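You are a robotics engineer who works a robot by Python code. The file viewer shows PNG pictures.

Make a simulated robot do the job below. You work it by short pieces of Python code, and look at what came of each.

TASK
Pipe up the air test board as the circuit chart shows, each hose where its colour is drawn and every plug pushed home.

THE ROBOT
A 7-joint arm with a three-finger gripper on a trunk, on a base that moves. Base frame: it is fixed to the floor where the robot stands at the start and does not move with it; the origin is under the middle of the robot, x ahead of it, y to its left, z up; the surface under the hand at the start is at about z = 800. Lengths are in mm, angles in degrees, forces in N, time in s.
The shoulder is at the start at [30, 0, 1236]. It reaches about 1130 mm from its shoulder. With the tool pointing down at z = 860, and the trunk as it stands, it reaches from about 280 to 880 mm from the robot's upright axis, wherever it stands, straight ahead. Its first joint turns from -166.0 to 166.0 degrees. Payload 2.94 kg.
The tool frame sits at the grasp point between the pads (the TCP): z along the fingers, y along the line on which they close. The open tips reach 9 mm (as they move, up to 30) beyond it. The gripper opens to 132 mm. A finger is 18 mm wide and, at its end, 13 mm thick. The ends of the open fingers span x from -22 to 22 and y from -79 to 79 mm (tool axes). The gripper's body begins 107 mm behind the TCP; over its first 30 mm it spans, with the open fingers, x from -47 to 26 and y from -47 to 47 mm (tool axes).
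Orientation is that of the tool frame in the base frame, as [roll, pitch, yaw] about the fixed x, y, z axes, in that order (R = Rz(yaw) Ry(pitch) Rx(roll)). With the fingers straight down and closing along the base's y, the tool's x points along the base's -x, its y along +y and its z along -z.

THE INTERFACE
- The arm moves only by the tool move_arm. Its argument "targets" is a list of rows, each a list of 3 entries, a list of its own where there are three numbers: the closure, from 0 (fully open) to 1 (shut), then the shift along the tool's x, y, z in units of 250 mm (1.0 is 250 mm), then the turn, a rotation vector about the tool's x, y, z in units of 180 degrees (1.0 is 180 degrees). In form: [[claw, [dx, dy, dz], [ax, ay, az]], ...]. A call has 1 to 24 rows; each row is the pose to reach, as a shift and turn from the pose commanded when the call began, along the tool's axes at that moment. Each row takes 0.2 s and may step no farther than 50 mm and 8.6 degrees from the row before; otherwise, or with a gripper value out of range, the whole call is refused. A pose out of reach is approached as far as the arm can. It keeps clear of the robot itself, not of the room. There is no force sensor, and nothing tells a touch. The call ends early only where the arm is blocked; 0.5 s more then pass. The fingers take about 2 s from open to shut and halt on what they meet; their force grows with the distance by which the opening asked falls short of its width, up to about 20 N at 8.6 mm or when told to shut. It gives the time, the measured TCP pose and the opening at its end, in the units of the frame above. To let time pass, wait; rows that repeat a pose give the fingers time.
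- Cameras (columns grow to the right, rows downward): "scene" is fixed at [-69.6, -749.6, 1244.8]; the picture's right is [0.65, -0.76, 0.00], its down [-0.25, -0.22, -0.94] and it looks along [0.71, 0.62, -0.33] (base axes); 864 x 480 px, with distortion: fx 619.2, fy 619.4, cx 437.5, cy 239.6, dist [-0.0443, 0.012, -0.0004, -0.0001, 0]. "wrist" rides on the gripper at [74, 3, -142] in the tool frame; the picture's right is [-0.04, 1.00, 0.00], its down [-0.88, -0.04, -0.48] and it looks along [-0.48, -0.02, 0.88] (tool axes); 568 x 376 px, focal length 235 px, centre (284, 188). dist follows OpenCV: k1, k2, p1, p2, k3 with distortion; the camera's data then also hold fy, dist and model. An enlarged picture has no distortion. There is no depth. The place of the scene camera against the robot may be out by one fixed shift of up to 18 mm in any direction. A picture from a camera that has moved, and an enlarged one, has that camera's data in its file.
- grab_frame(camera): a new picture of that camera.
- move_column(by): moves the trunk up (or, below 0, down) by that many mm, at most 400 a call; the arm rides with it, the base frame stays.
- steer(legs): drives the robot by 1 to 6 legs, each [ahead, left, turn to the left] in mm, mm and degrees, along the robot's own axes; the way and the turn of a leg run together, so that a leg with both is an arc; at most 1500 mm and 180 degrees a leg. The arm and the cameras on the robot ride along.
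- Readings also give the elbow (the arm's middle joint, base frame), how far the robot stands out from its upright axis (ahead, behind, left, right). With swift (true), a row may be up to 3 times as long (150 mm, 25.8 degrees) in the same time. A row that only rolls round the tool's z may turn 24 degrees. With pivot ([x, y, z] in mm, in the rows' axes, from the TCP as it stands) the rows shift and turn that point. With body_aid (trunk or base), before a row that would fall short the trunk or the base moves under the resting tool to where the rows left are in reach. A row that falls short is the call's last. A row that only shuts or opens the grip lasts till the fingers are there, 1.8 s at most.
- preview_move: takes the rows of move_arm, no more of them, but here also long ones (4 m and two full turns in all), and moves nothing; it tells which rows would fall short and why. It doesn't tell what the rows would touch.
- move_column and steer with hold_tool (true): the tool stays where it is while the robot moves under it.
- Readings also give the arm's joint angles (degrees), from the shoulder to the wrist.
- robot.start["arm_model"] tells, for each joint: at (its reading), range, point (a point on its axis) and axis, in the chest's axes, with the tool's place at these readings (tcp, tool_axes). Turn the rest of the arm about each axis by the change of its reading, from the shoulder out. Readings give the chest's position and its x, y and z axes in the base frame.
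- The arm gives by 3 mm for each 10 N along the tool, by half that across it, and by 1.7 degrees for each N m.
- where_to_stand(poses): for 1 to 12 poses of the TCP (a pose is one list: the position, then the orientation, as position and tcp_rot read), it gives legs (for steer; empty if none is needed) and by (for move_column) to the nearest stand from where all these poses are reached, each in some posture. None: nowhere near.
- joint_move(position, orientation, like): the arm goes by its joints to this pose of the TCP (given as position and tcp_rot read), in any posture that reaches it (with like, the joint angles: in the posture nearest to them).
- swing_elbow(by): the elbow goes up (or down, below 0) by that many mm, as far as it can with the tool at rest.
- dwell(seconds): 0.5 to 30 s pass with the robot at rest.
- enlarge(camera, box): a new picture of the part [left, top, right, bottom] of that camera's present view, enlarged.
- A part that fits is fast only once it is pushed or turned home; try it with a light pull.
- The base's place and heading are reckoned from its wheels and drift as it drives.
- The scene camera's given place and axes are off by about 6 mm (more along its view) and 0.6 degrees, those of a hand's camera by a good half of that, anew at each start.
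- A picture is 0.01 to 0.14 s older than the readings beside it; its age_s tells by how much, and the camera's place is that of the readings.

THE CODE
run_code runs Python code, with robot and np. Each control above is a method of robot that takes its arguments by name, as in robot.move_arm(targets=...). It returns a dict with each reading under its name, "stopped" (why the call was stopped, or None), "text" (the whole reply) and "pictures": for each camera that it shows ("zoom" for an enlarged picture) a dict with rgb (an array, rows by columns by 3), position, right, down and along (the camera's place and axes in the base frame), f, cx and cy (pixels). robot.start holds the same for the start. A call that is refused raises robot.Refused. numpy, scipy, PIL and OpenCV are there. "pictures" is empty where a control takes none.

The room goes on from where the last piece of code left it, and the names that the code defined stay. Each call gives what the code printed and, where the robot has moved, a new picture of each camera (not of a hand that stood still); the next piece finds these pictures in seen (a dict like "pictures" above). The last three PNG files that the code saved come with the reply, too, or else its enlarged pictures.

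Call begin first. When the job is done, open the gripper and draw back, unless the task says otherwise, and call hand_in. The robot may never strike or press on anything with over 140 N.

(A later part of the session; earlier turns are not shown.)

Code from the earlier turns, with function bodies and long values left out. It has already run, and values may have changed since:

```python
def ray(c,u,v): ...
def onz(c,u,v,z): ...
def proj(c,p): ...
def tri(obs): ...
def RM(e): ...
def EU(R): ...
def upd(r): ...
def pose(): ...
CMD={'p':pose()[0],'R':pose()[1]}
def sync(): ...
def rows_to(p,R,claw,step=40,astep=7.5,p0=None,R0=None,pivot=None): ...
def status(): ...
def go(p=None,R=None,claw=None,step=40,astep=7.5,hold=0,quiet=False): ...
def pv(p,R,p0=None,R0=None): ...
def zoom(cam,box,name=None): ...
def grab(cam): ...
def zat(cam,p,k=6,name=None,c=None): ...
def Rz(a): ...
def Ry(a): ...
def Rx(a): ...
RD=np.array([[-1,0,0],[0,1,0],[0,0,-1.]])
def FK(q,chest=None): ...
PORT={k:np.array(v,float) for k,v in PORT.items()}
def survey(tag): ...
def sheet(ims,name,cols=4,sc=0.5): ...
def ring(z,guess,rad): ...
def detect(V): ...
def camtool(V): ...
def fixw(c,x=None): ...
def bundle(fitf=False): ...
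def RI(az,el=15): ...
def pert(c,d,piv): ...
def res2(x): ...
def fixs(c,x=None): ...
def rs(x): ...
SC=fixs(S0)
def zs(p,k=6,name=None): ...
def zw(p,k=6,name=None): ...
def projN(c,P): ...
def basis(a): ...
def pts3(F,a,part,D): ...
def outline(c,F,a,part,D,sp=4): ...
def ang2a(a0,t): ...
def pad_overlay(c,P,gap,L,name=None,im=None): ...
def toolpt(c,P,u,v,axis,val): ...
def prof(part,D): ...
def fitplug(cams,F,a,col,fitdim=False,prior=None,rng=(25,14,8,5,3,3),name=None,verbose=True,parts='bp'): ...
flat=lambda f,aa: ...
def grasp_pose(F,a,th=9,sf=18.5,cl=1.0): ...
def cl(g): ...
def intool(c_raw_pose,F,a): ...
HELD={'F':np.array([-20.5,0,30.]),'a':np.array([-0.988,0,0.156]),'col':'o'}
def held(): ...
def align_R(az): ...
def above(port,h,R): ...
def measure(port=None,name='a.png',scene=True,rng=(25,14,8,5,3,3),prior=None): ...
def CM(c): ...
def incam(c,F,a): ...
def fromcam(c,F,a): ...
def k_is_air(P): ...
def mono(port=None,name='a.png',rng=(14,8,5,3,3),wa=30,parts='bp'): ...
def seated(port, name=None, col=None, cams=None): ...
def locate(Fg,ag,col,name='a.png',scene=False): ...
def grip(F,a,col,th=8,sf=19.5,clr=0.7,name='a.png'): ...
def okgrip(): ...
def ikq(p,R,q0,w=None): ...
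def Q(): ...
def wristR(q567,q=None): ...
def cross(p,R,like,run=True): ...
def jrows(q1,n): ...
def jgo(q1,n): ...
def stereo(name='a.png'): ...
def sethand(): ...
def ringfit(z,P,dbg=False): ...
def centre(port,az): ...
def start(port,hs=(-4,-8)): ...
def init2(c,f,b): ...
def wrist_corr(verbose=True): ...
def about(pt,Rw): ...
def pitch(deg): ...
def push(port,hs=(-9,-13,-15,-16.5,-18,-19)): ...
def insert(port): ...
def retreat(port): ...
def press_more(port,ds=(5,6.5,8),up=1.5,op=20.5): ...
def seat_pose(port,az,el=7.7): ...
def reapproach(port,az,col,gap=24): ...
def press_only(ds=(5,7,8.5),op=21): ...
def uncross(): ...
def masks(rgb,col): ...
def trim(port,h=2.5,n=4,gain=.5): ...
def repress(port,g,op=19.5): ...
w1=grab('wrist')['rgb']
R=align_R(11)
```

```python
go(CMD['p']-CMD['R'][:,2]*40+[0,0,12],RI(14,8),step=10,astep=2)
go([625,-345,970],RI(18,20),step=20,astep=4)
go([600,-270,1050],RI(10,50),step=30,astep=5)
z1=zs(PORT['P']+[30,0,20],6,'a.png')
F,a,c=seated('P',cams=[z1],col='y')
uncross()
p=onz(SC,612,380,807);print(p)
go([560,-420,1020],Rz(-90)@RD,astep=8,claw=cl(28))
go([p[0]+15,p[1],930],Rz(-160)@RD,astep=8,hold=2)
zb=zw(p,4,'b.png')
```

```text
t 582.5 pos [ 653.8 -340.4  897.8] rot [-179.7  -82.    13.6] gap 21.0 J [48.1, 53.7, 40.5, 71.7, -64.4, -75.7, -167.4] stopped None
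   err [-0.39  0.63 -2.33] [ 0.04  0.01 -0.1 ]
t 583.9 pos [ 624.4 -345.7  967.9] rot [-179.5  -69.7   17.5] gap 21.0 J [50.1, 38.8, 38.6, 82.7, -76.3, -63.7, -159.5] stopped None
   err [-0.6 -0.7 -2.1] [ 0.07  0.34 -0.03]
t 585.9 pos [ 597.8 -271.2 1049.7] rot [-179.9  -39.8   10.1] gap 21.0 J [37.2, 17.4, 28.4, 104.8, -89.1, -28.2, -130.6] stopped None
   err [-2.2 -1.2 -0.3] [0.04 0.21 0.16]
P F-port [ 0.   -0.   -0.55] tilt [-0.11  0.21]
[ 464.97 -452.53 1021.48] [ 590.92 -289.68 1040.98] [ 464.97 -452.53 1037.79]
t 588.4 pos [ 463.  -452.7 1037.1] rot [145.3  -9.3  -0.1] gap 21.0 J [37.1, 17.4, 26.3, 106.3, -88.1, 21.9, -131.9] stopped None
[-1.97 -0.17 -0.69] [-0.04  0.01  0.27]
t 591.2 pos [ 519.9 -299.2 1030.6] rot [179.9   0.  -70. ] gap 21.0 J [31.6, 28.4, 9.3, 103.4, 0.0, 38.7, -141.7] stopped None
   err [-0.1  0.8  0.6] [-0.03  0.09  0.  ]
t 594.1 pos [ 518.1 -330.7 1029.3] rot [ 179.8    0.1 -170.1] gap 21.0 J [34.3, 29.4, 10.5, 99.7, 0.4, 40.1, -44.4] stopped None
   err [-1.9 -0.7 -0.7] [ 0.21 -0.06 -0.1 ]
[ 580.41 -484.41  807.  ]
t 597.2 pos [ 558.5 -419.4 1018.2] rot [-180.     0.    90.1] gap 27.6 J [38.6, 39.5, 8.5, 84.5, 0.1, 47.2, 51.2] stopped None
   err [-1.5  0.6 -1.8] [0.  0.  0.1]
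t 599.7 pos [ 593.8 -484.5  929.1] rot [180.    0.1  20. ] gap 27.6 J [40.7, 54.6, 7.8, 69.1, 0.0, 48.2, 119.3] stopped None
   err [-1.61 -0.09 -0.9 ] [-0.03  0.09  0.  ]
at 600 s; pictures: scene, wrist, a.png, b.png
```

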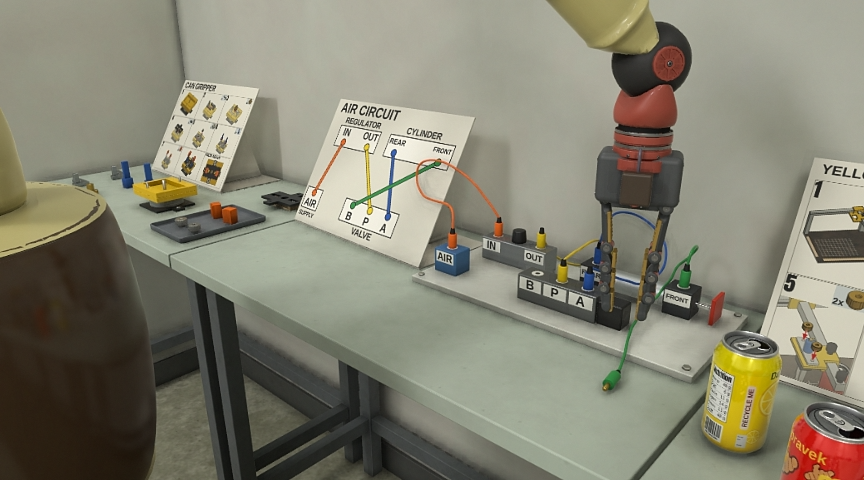

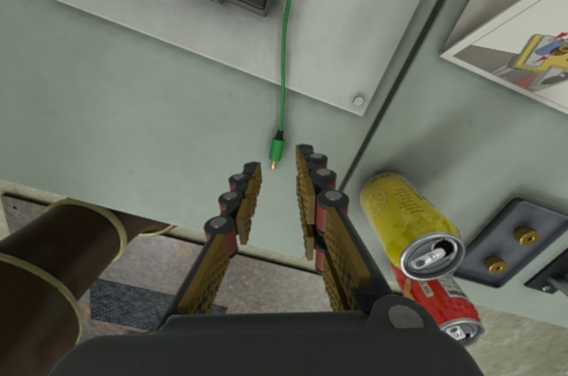

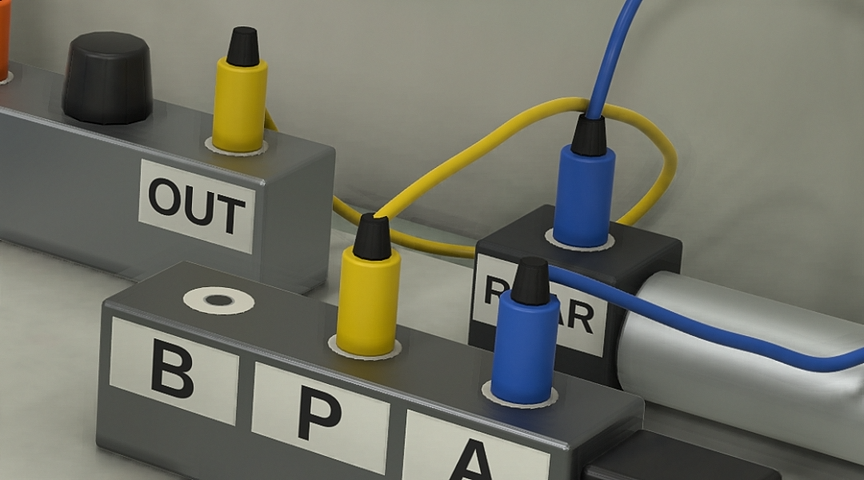

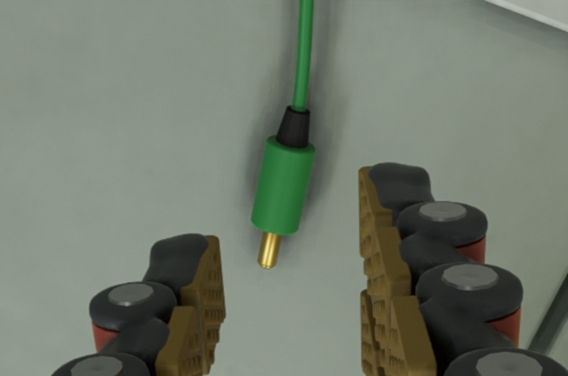

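```python
F,a,c=locate(*init2(zb,(274,226),(291,143)),'g',name=None)
gp,gR=grasp_pose(F,a,th=8,sf=20,cl=1.2)
go(gp+[0,0,28],gR,step=20,astep=4,hold=2)
F,a,c=locate(F,a,'g',name='b.png')
grip(F,a,'g',th=8,sf=20.0,clr=1.2);okgrip()
go(CMD['p']+[5,0,40],step=10);okgrip()
go([635,-485,990],RI(25,80),step=15,astep=4);okgrip()
go([680,-470,1060],RI(25,50),step=15,astep=4,hold=2);okgrip()
zs([780,-430,940],2.5,'c.png')
```

```text
plug F [ 568.16 -484.99  806.79] a [-0.995, -0.099, -0.0] tip [ 554.73 -486.33  806.79] rms 0.29 [(0, 'b', 81), (0, 'p', 47)] 
t 601.5 pos [ 592.  -483.9  858.7] rot [179.9   7.9   6. ] gap 27.6 J [38.7, 64.1, 7.3, 61.0, -7.0, 53.0, 139.8] stopped None
   err [-0.11 -1.29 -1.82] [-0.09 -0.11  0.32]
plug F [ 567.66 -486.17  806.84] a [-0.995, -0.099, 0.0] tip [ 554.22 -487.52  806.84] rms 0.37 [(0, 'b', 102), (0, 'p', 49)] 
t 602.7 pos [ 591.  -483.8  832.3] rot [179.8   7.8   5.9] gap 27.6 J [38.8, 66.7, 7.6, 59.3, -7.1, 51.7, 140.0] stopped None
   err [-0.6  -0.02 -0.22] [-0.18 -0.22  0.22]
t 605.1 pos [ 592.9 -485.1  830.9] rot [179.8   8.    5.7] gap 14.9 J [38.8, 66.9, 7.5, 59.0, -7.2, 52.0, 140.3] stopped None
   err [ 1.3  -1.32 -1.62] [-0.2  -0.02  0.02]
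plug F [ 567.4  -486.85  806.76] a [-0.995, -0.101, 0.0] tip [ 553.96 -488.21  806.77] rms 0.57 [(0, 'b', 104), (0, 'p', 50)] 
cam (array([ -3.33,   6.81, 199.69]), array([0.04, 0.81, 0.59])) tool [-21.94  -0.89  27.45] [-0.99  0.    0.14]
t 606.6 pos [ 595.2 -484.6  870. ] rot [179.9   8.1   5.7] gap 14.9 J [38.6, 63.6, 7.1, 60.4, -6.9, 54.5, 140.0] stopped None
   err [-1.4  -0.82 -2.52] [-0.11  0.09  0.01]
t 608.9 pos [ 635.6 -485.3  987.9] rot [-179.7   -9.9   25.2] gap 14.9 J [42.0, 52.1, 7.2, 66.3, 11.9, 51.1, 105.6] stopped None
   err [ 0.6 -0.3 -2.1] [0.23 0.22 0.25]
t 611.4 pos [ 678.6 -470.5 1058. ] rot [-179.7  -40.2   25. ] gap 14.9 J [47.9, 47.1, 11.2, 69.6, 51.8, 51.8, 73.5] stopped None
   err [-1.4 -0.5 -2. ] [ 0.29 -0.08  0.19]
at 611 s; pictures: scene, wrist, b.png, a.png, c.png
```

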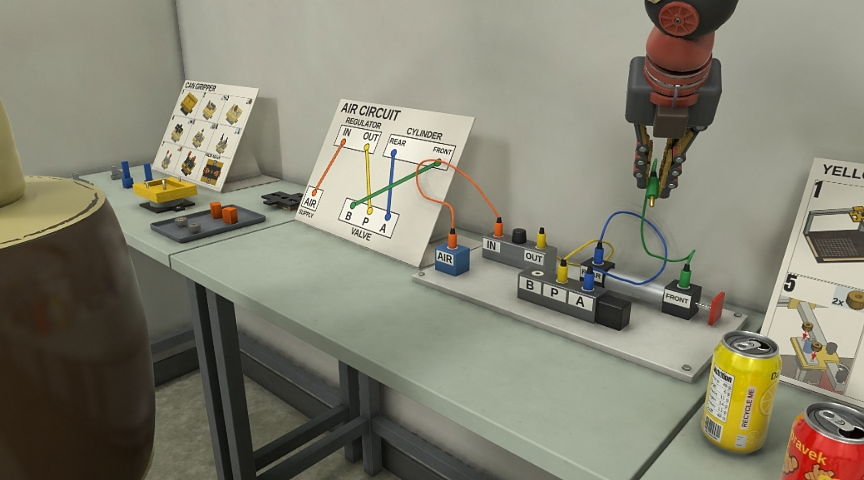

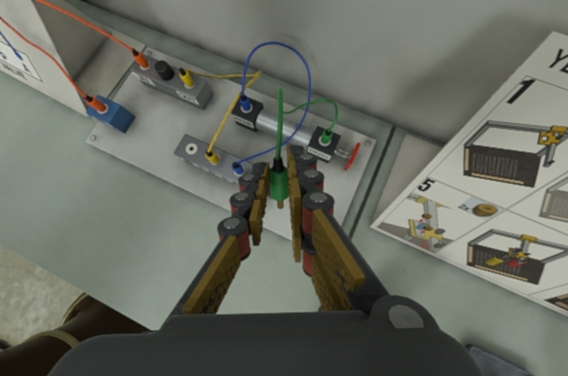

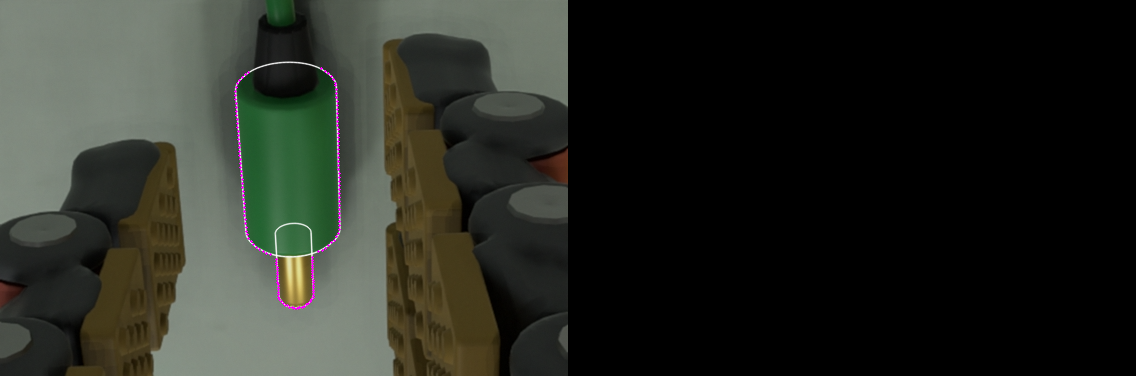

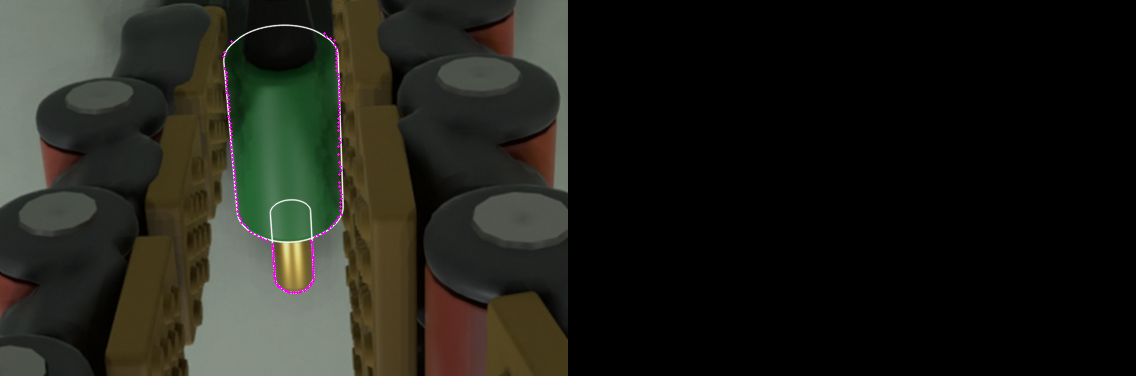

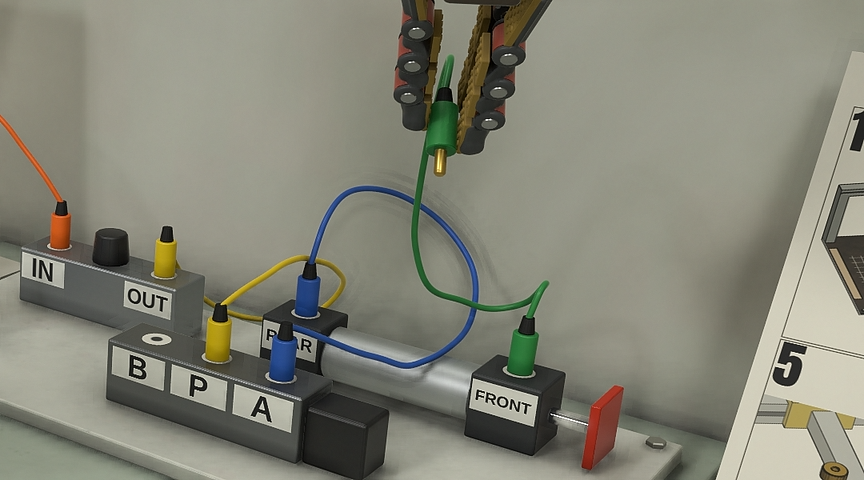

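```python
sethand();new=stereo()
go([660,-370,1050],RI(12,25),step=12,astep=3);okgrip()
s1=zs([760,-400,940],2.3)['rgb']
go([675,-280,990],RI(4,10),step=10,astep=3,hold=2);okgrip()
s2=zs([760,-400,940],2.3)['rgb']
sheet([s1,s2],'b.png',2,1)
```

```text
corr [-0.82 -0.12 -0.35  0.03  0.08 -0.01] ['AIR', 'IN', 'OUT', 'B', 'P', 'A', 'REAR', 'FRONT'] res 0.12
plug F [ 680.22 -469.94 1023.22] a [-0.608, -0.286, -0.741] tip [ 672.02 -473.79 1013.22] rms 0.54 [(0, 'b', 64), (0, 'p', 49), (1, 'b', 48), (1, 'p', 42)] 
was (array([ -3.33,   6.81, 199.69]), array([0.04, 0.81, 0.59])) 
stereo (array([ -3.44,   6.87, 200.4 ]), array([0.04, 0.81, 0.59]))
t 613.8 pos [ 660.7 -369.7 1050.5] rot [-179.8  -64.7   11.7] gap 14.9 J [47.1, 31.7, 31.6, 88.2, 104.8, 53.5, 30.6] stopped None
   err [0.7 0.3 0.5] [ 0.02  0.31 -0.12]
t 616.7 pos [ 674.  -279.9  989.3] rot [179.4 -79.8   4.4] gap 14.9 J [38.3, 35.3, 44.8, 88.5, 135.9, 71.7, 7.8] stopped None
   err [-1.   0.1 -0.7] [-0.12  0.19 -0.19]
at 617 s; pictures: scene, wrist, a.png, b.png
```

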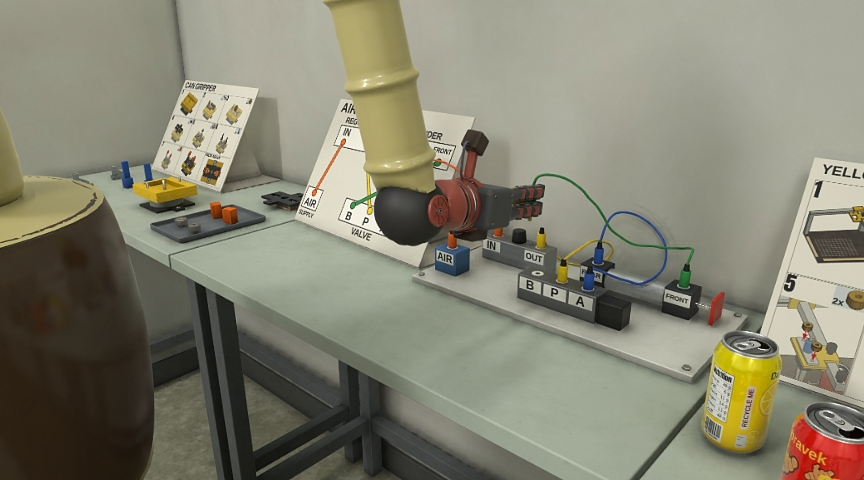

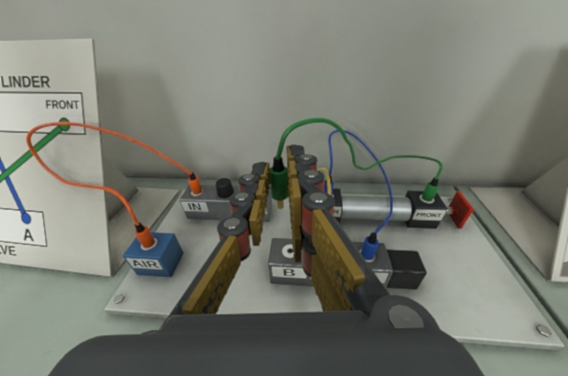

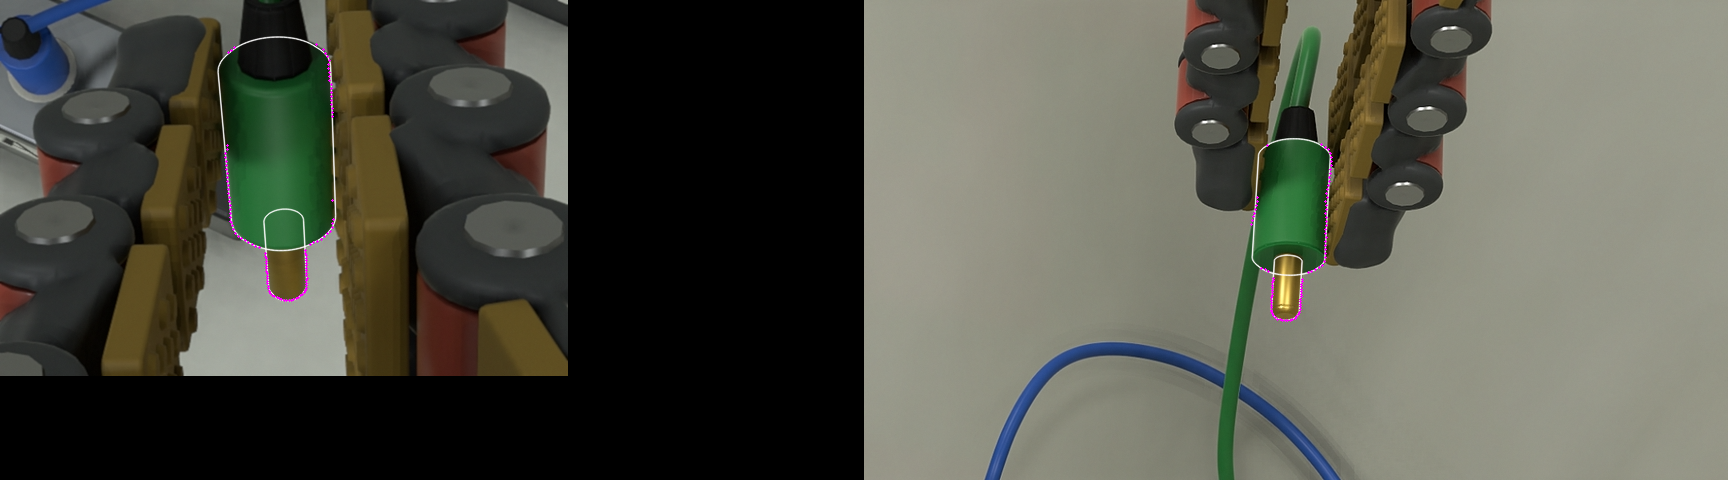

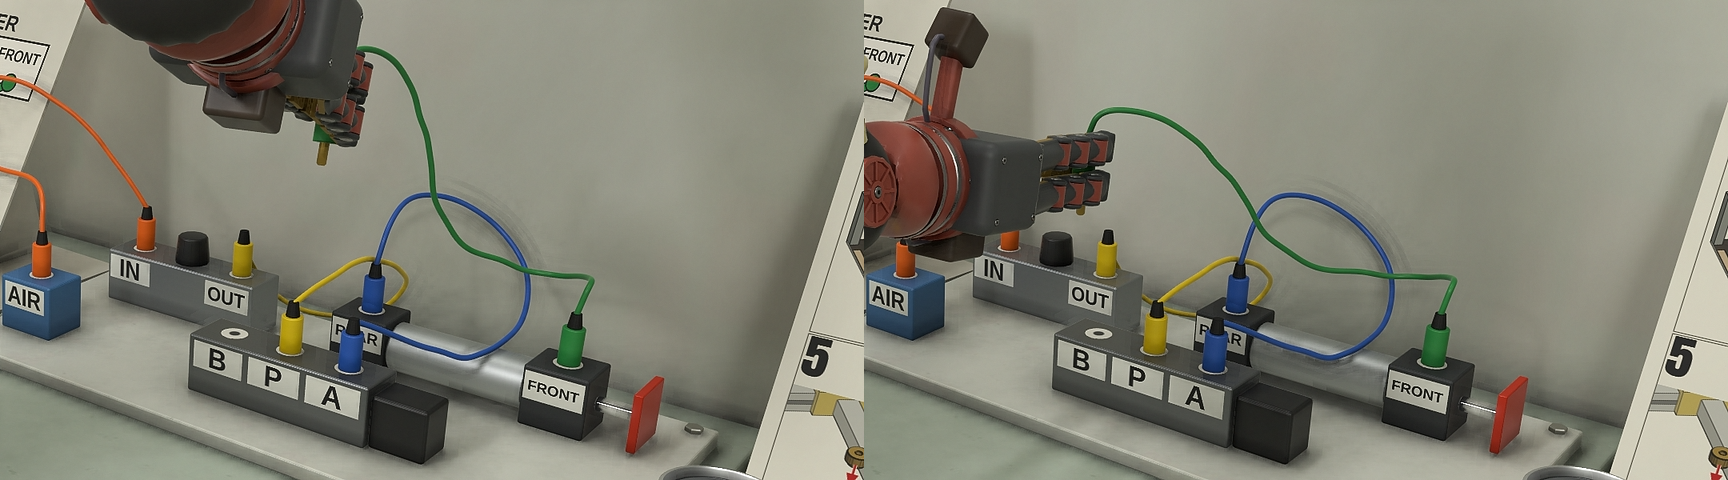

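```python
HELD['cam']=new;sethand()
R=align_R(2)
go(above('B',45,R),R,step=10,astep=3,hold=1);okgrip()
go(above('B',13,R),R,step=6,hold=2);okgrip()
F,a,c=mono('B',name=None)
R=align_R(2);go(above('B',5,R),R,step=4,astep=2,hold=2,quiet=True);okgrip()
trim('B');status()
sheet([zw(PORT['B']+[0,0,10],6)['rgb'],zw(PORT['B'],2.5)['rgb']],'a.png',2,1)
zs([760,-360,900],3,'b.png')
```

```text
t 619.1 pos [ 693.5 -284.1  938.5] rot [179.2 -82.2   2.9] gap 14.9 J [36.6, 44.0, 45.4, 80.9, 140.2, 74.9, 6.1] stopped None
   err [-1.17 -0.31 -1.68] [-0.19  0.03  0.11]
t 620.8 pos [ 694.  -284.3  905.9] rot [179.1 -82.2   3. ] gap 14.9 J [36.5, 48.3, 45.5, 77.6, 140.4, 75.8, 5.3] stopped None
   err [-0.67 -0.51 -2.28] [-0.2   0.03  0.11]
corr [-0.59  0.35  0.02  0.04 -0.09  0.03] ['AIR', 'IN', 'OUT', 'B', 'A', 'FRONT'] res 0.07
moved in hand [ 0.08 -0.07 -0.12] [-0.42  0.33 -0.43]
tip-port [-0.58  1.78 11.44] F-port [-0.47  1.73 24.94] tilt [-0.48  0.23] cmd F-port [-0.47  1.73 24.94]
corr [-1.41  0.13  0.4   0.07 -0.09  0.07] ['AIR', 'IN', 'OUT', 'B', 'A', 'FRONT'] res 0.09
moved in hand [-0.01 -0.1  -0.11] [-0.53  0.4  -0.53]
tip-port [ 0.25 -0.37  5.77] F-port [ 0.25 -0.46 19.27] tilt [-0.01  0.35] cmd F-port [ 0.25 -0.46 19.27]
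corr [-0.43 -0.94 -0.22  0.01 -0.03 -0.  ] ['AIR', 'IN', 'OUT', 'B', 'A', 'REAR', 'FRONT'] res 0.12
moved in hand [-0.01 -0.09 -0.21] [-0.64  0.66 -0.9 ]
tip-port [-0.39  0.45  2.62] F-port [-0.28  0.34 16.12] tilt [-0.46  0.46] cmd F-port [-0.28  0.34 16.12]
t 622.4 pos [ 694.  -285.6  897.4] rot [179.1 -82.9   3. ] gap 14.9 J [36.7, 50.0, 45.5, 76.1, 140.3, 76.6, 5.1] stopped None
at 622 s; pictures: scene, wrist, a.png, b.png
```

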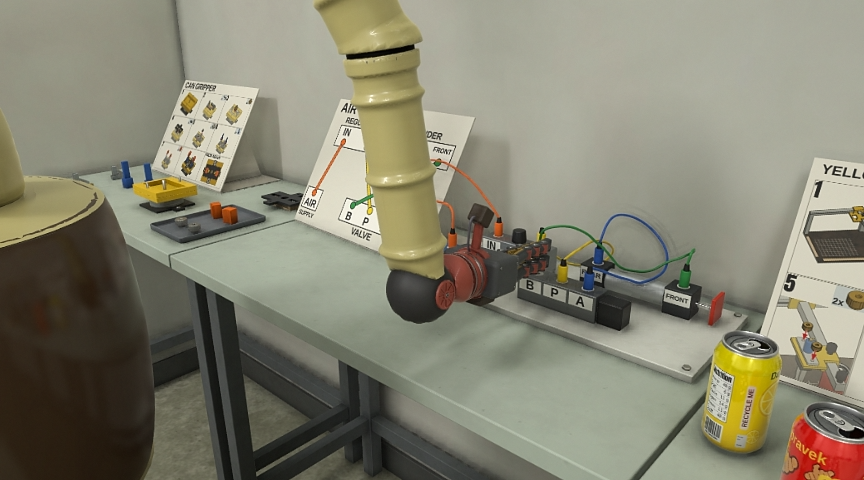

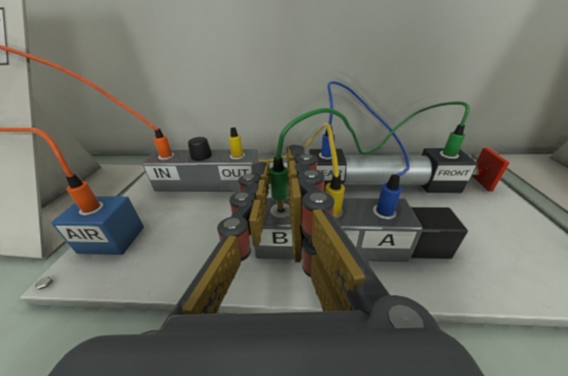

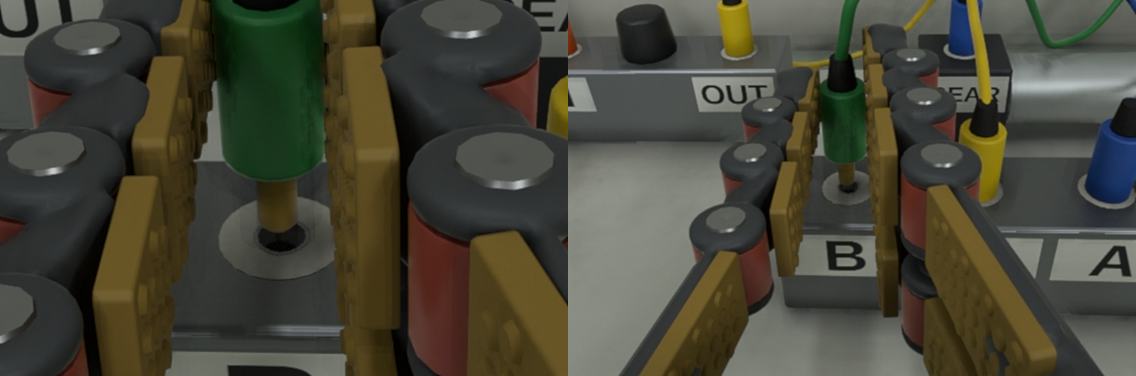

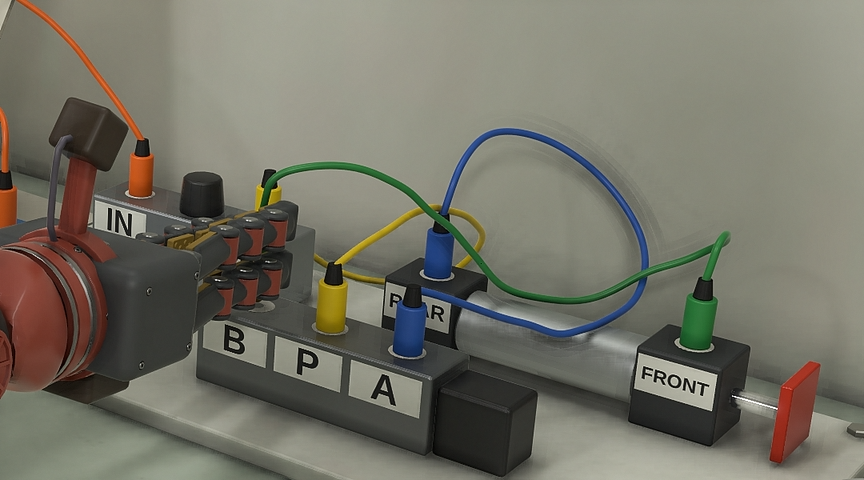

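```python
insert('B')
status()
```

```text
corr [ 0.39 -1.17  1.06  0.07 -0.02  0.  ] ['AIR', 'OUT', 'B', 'A', 'REAR', 'FRONT'] res 0.13
moved in hand [ 0.03 -0.13 -0.03] [ 0.03  0.07 -0.09]
tip-port [ 0.38 -0.18 -3.21] F-port [ 0.23 -0.13 10.29] tilt [ 0.61 -0.19] cmd F-port [0.  0.  9.5]
corr [ 0.38 -1.17  1.05  0.07 -0.02  0.  ] ['AIR', 'OUT', 'B', 'A', 'REAR', 'FRONT'] res 0.13
moved in hand [ 0.   -0.13 -0.03] [-0.04  0.08 -0.09]
tip-port [ 0.37 -0.13 -3.21] F-port [ 0.23 -0.1  10.29] tilt [ 0.61 -0.11] cmd F-port [0.  0.  9.5]
corr [ 1.29 -0.09  1.74  0.05  0.    0.07] ['AIR', 'OUT', 'A', 'REAR', 'FRONT'] res 0.14
moved in hand [-0.12 -0.18 -0.01] [-0.33  0.05 -0.04]
tip-port [ 0.45  0.06 -7.81] F-port [0.28 0.02 5.69] tilt [0.73 0.2 ] cmd F-port [0.  0.  4.5]
corr [-1.12 -0.81  0.92 -0.01 -0.09  0.04] ['AIR', 'IN', 'OUT', 'B', 'A', 'REAR', 'FRONT'] res 0.18
moved in hand [-0.17 -0.26  0.01] [-0.46 -0.01  0.04]
tip-port [ 0.55  0.01 -9.24] F-port [ 0.29 -0.07  4.26] tilt [1.13 0.33] cmd F-port [0.  0.  0.5]
corr [-1.78 -0.23 -0.42  0.04  0.    0.04] ['AIR', 'IN', 'OUT', 'A', 'REAR', 'FRONT'] res 0.18
moved in hand [-0.18 -0.2   0.03] [-0.51 -0.01  0.04]
tip-port [ 0.56  0.   -9.81] F-port [ 0.25 -0.08  3.68] tilt [1.28 0.33] cmd F-port [ 0.   0.  -1.5]
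corr [-1.61 -1.29 -0.15  0.03 -0.05 -0.07] ['AIR', 'IN', 'OUT', 'A', 'REAR', 'FRONT'] res 0.14
moved in hand [-0.21 -0.34  0.01] [-0.72  0.02  0.01]
tip-port [  0.84  -0.03 -12.53] F-port [ 0.58 -0.16  0.96] tilt [1.13 0.56] cmd F-port [ 0.  0. -3.]
t 634.2 pos [ 694.8 -287.1  885.9] rot [179.6 -82.7   2.5] gap 15.0 J [36.6, 51.9, 45.2, 74.5, 140.4, 76.3, 5.2] stopped None
   err [-1.29 -1.79  3.34] [ 0.15 -0.69  0.11]
corr [-0.16 -0.44 -0.   -0.07  0.01  0.01] ['AIR', 'IN', 'OUT', 'A', 'REAR', 'FRONT'] res 0.15
B F-port [ 0.01 -0.03  1.1 ] tilt [0.08 0.62]
t 634.9 pos [ 695.5 -287.   884.5] rot [179.5 -82.7   2.7] gap 15.0 J [36.6, 52.2, 45.2, 74.2, 140.4, 76.4, 5.2] stopped None
   err [-0.59 -1.69  3.44] [ 0.13 -0.69  0.21]
corr [-0.86 -0.7   0.45 -0.05  0.    0.04] ['AIR', 'IN', 'OUT', 'A', 'REAR', 'FRONT'] res 0.15
B F-port [ 0.01 -0.02 -0.67] tilt [-0.16  0.73]
t 635.6 pos [ 695.6 -287.   884.4] rot [179.2 -82.9   3. ] gap 15.0 J [36.6, 52.5, 45.1, 74.0, 140.3, 76.5, 5.2] stopped None
   err [-0.49 -1.69  4.84] [ 0.11 -0.89  0.21]
corr [-0.9  -0.52  1.15  0.01 -0.09 -0.05] ['AIR', 'IN', 'OUT', 'A', 'REAR', 'FRONT'] res 0.14
B F-port [ 0.01 -0.03 -0.46] tilt [-0.04  0.86]
corr [-0.36 -0.19 -0.79 -0.   -0.05  0.02] ['AIR', 'IN', 'OUT', 'A', 'REAR', 'FRONT'] res 0.14
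B F-port [ 0.01 -0.02 -0.53] tilt [-0.56  0.78]
t 637.6 pos [ 695.7 -286.4  883.5] rot [177.6 -81.9   4.3] gap 20.7 J [36.5, 51.6, 45.3, 74.9, 140.5, 75.8, 4.8] stopped None
at 638 s; pictures: scene, wrist, a.png
```

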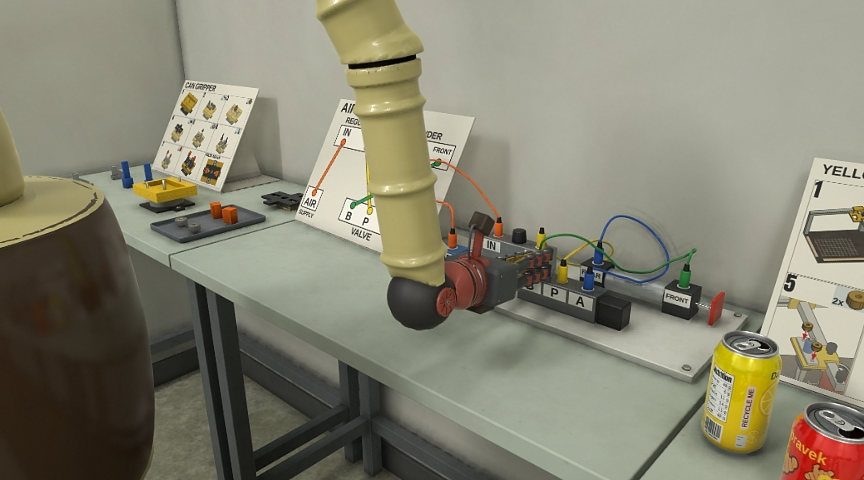

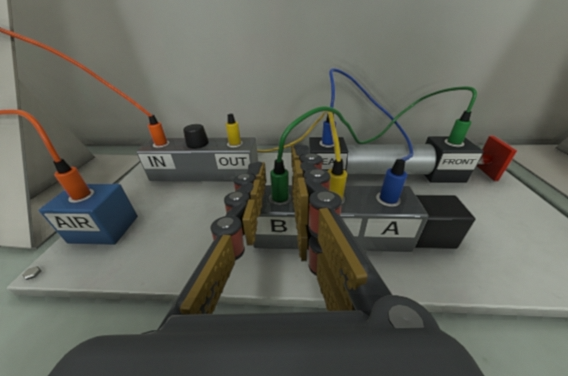

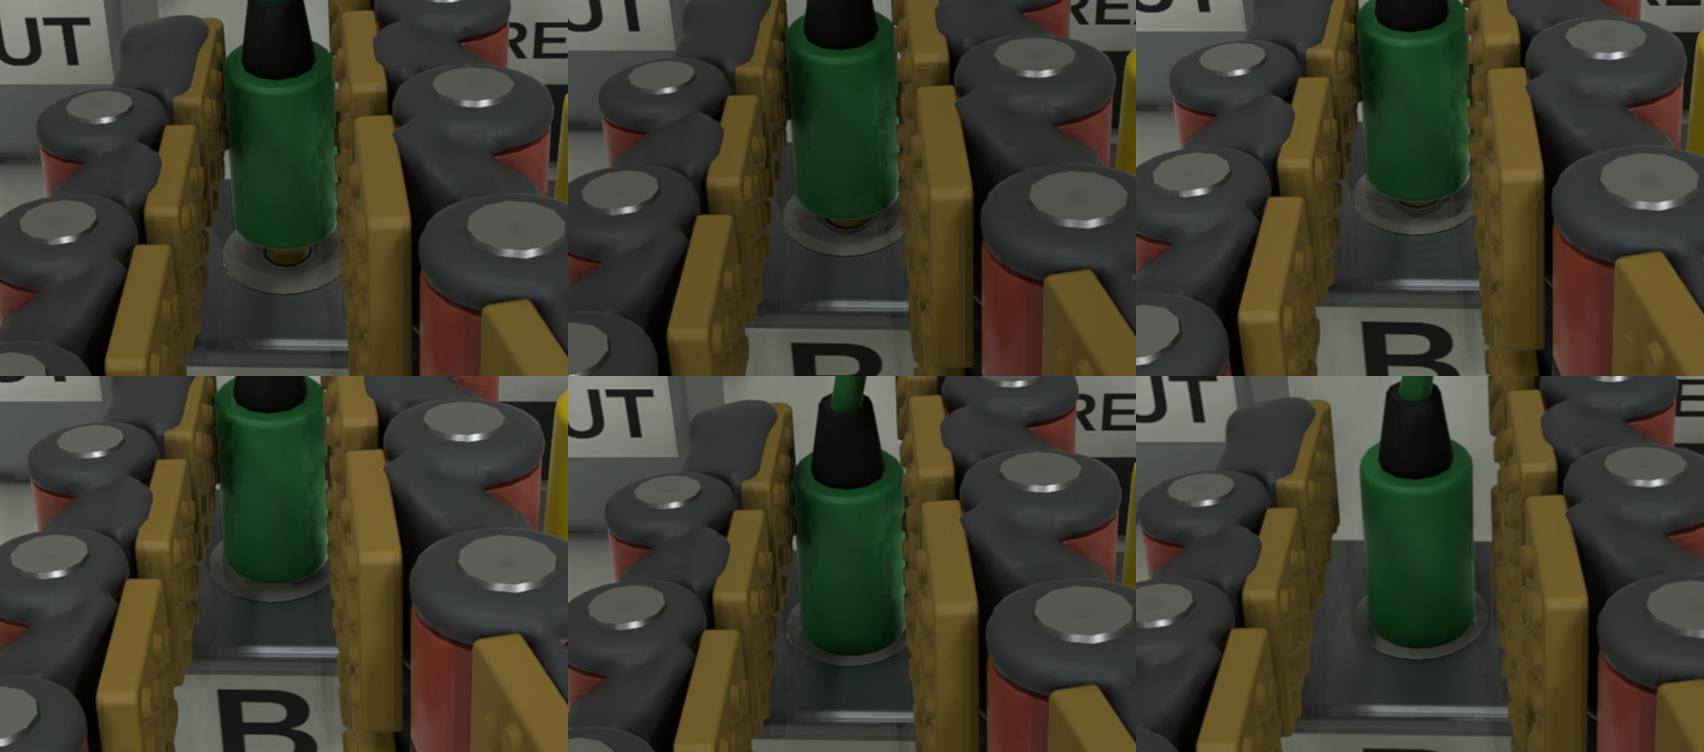

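```python
go(CMD['p']-CMD['R'][:,2]*45+[0,0,12],step=10)
F,a,c=seated('B')
go(CMD['p']+[-50,0,70],RI(10,20),step=20,astep=4)
z=zs(PORT['OUT']+[0,-50,30],3)
sheet([z['rgb']],'a.png',1,1)
```

```text
t 639.0 pos [ 650.7 -288.   901.9] rot [177.6 -81.9   4.3] gap 20.7 J [40.0, 46.6, 48.0, 80.5, 137.5, 78.5, 2.9] stopped None
   err [-0.85 -1.15 -1.45] [-0.17  0.1  -0.08]
corr [-0.9  -1.08  0.85  0.03 -0.05 -0.07] ['AIR', 'IN', 'OUT', 'B', 'A', 'FRONT'] res 0.07
B F-port [ 0.01 -0.03 -0.5 ] tilt [-0.18  0.91]
t 640.5 pos [ 601.6 -287.6  971.7] rot [-179.8  -70.     9.7] gap 20.7 J [45.9, 30.9, 44.4, 94.0, 120.2, 64.4, 9.7] stopped None
   err [ 0.05 -0.75 -1.65] [ 0.07  0.01 -0.11]
at 640 s; pictures: scene, wrist, a.png
```

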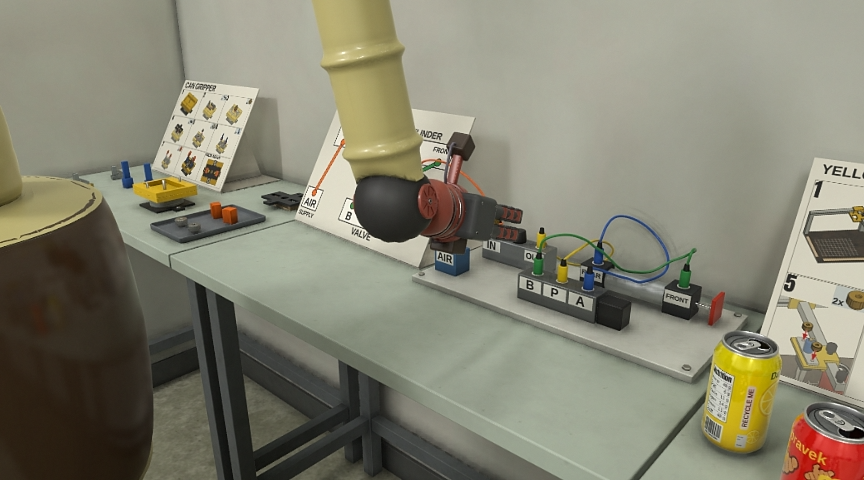

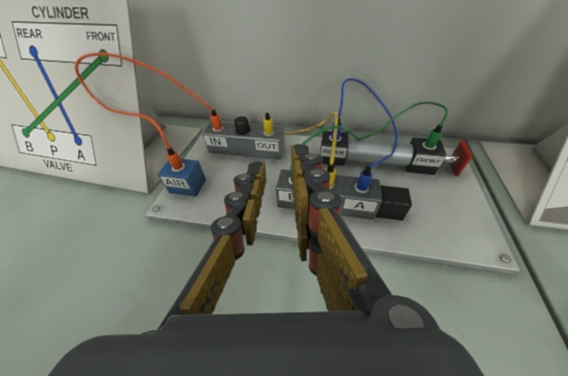

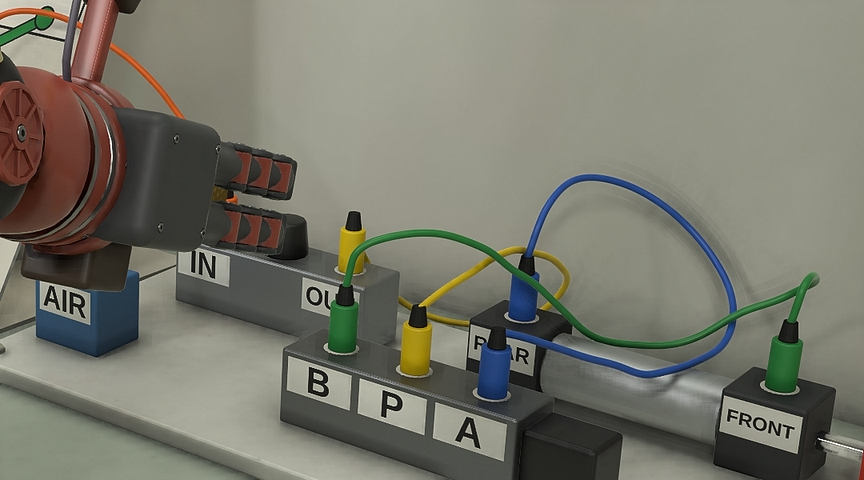

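```python
go([560,-300,1050],RI(35,55),step=20,astep=5)
z1=zs(PORT['OUT']+[0,-10,15],6)
z2=zw(PORT['OUT']+[0,-20,15],4)
z3=zs(PORT['A']+[20,0,25],6)
sheet([z1['rgb'],z3['rgb']],'a.png',2,1)
sheet([z2['rgb']],'b.png',1,1)
```

```text
t 642.7 pos [ 559.8 -300.7 1047.5] rot [-179.9  -34.9   34.8] gap 20.7 J [44.2, 25.0, 20.7, 99.1, 56.1, 42.8, 55.8] stopped None
   err [-0.2 -0.7 -2.5] [ 0.01  0.13 -0.14]
at 643 s; pictures: scene, wrist, a.png, b.png
```

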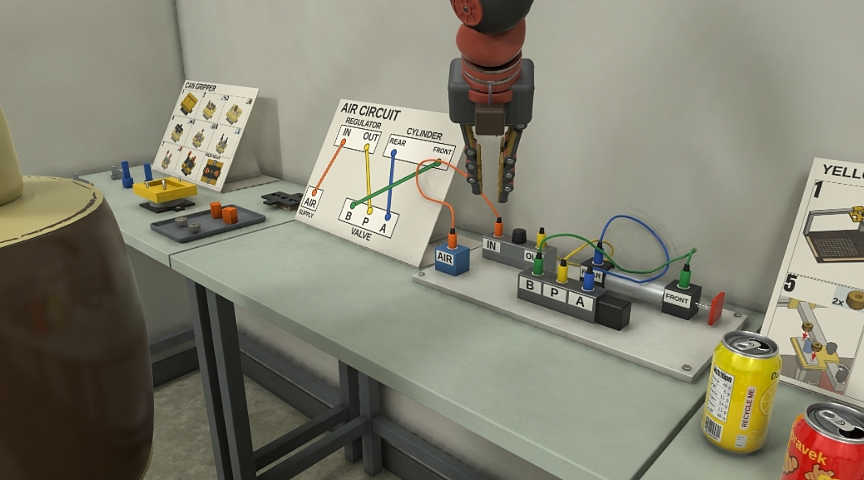

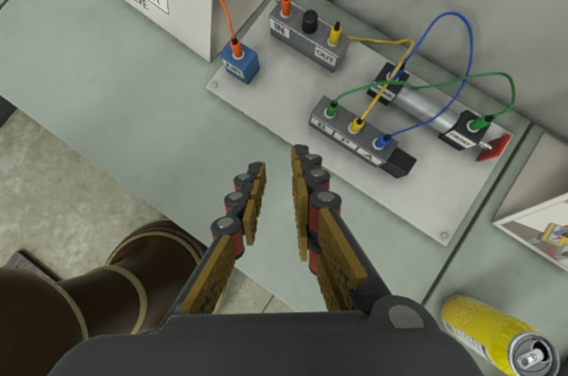

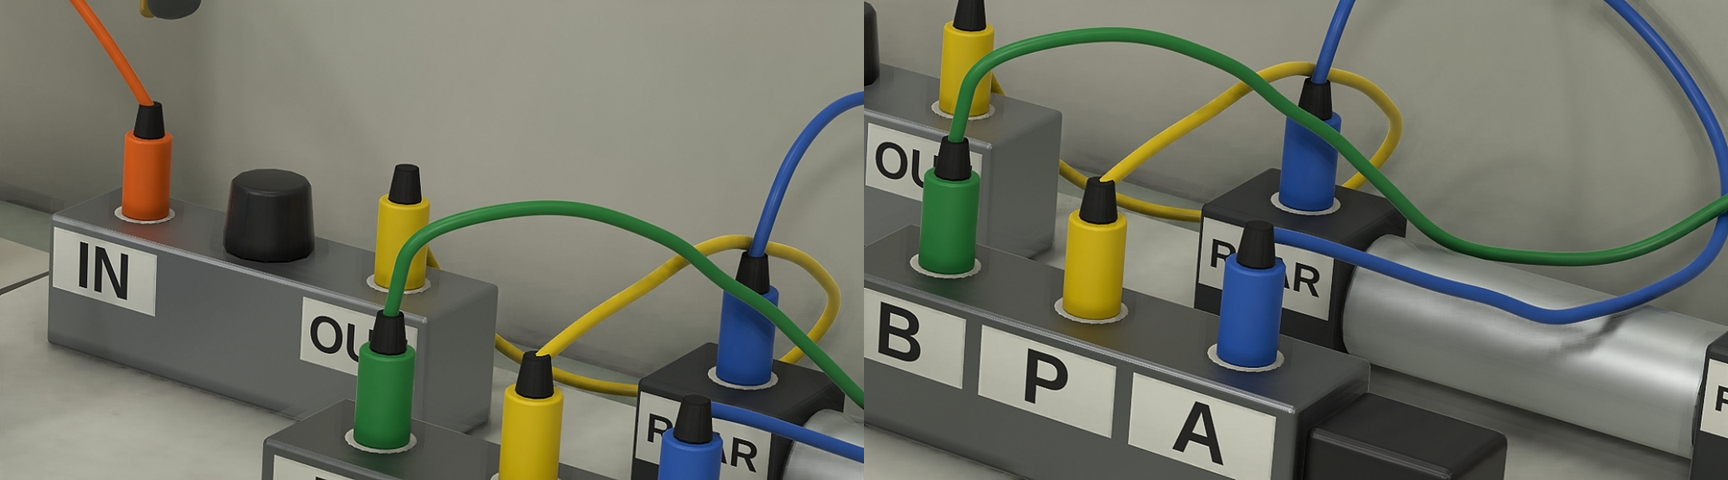

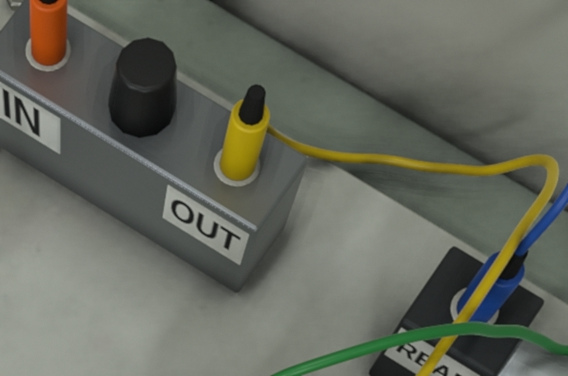

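```python
cols={'AIR':'o','IN':'o','OUT':'y','P':'y','REAR':'b','A':'b','FRONT':'g','B':'g'}
ims=[]
import cv2
for k,cn in cols.items():
    z=zs(PORT[k]+[0,0,20],6)
    try:
        seated(k,cams=[z],col=cn)
    except Exception as e:
        print(k,'fail',e)
    im=z['rgb'];h,w=im.shape[:2]
    ims.append(cv2.resize(np.ascontiguousarray(im[h//2-110:h//2+130,w//2-110:w//2+110]),None,fx=2,fy=2,interpolation=cv2.INTER_CUBIC))
sheet(ims,'a.png',4,1)
```

```text
AIR F-port [ 0.01 -0.01 -0.59] tilt [-0.43  0.49]
IN F-port [ 0.01 -0.01 -0.44] tilt [-0.47  0.63]
OUT F-port [ 0.01 -0.01 -0.41] tilt [-0.34  0.49]
P F-port [ 0.01 -0.01 -0.52] tilt [-0.13  0.25]
REAR F-port [ 0.   -0.01 -0.36] tilt [-0.19  0.29]
A F-port [ 0.01 -0.02 -0.48] tilt [-0.46  0.84]
FRONT F-port [ 0.01 -0.02 -0.35] tilt [-0.37  1.14]
B F-port [ 0.01 -0.02 -0.6 ] tilt [-0.53  0.85]
at 643 s; pictures: a.png
```

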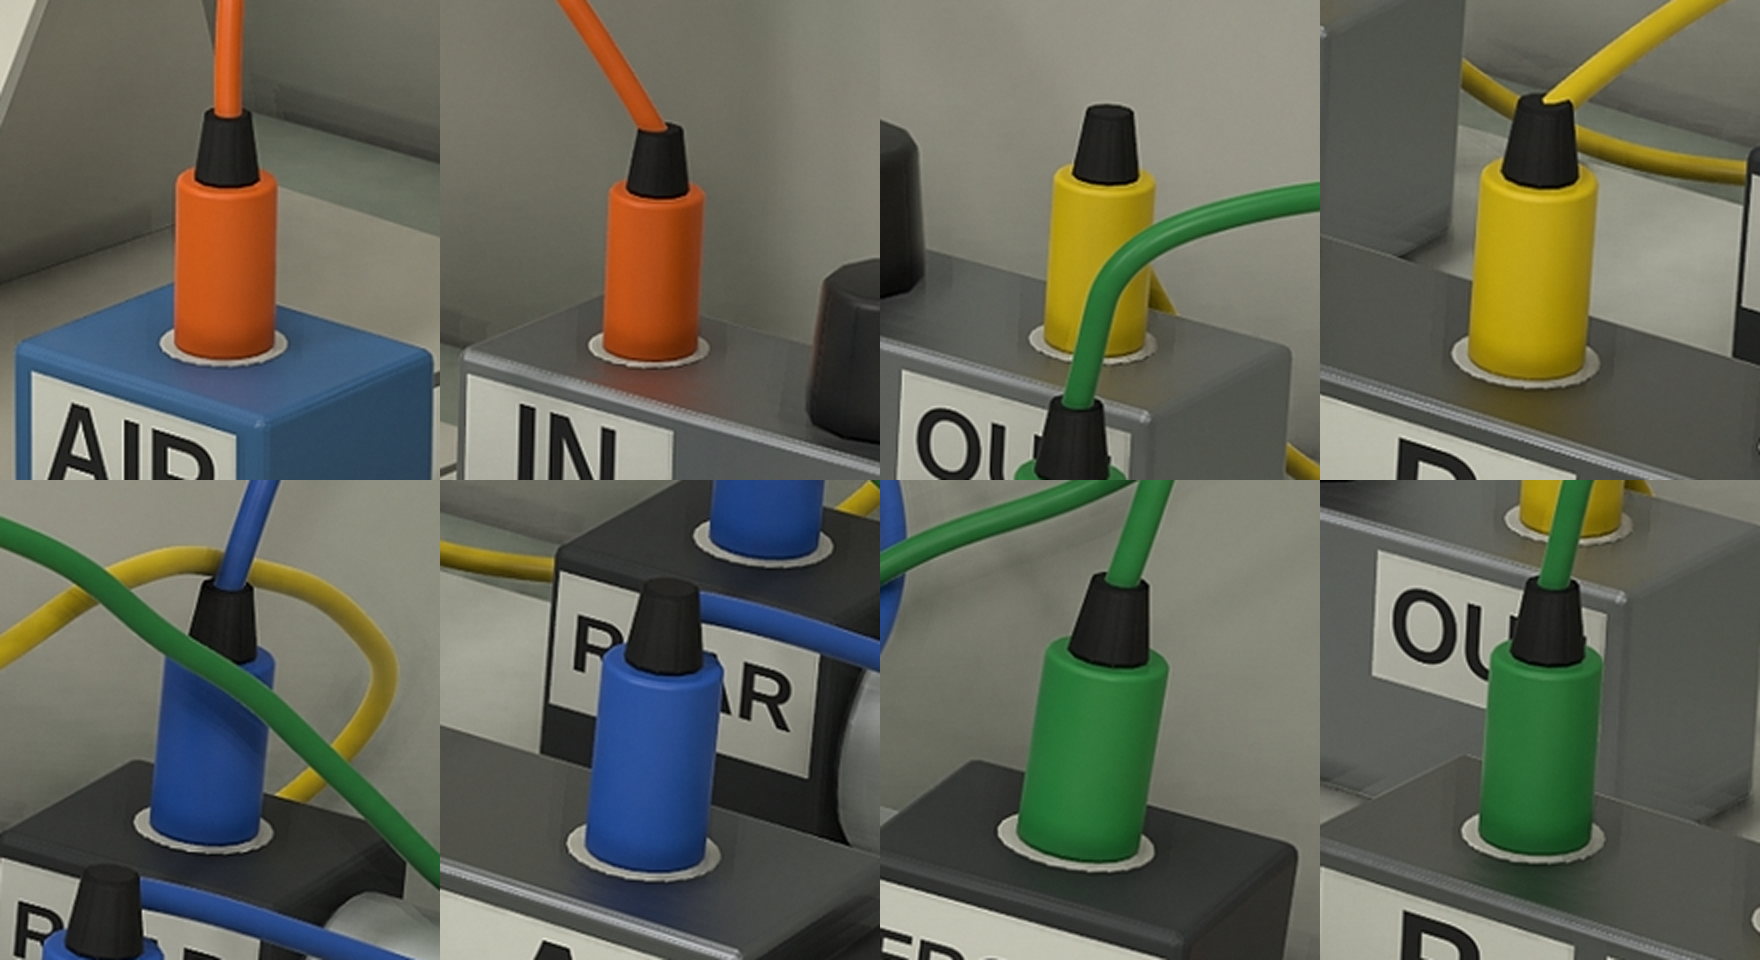

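```python
r=robot.enlarge(camera='scene',box=[280,90,500,280])
r2=robot.enlarge(camera='scene',box=[400,140,760,340])
sheet([r['pictures']['zoom']['rgb']],'a.png',1,1)
sheet([r2['pictures']['zoom']['rgb']],'b.png',1,1)
```

```text
at 643 s; pictures: a.png, b.png
```

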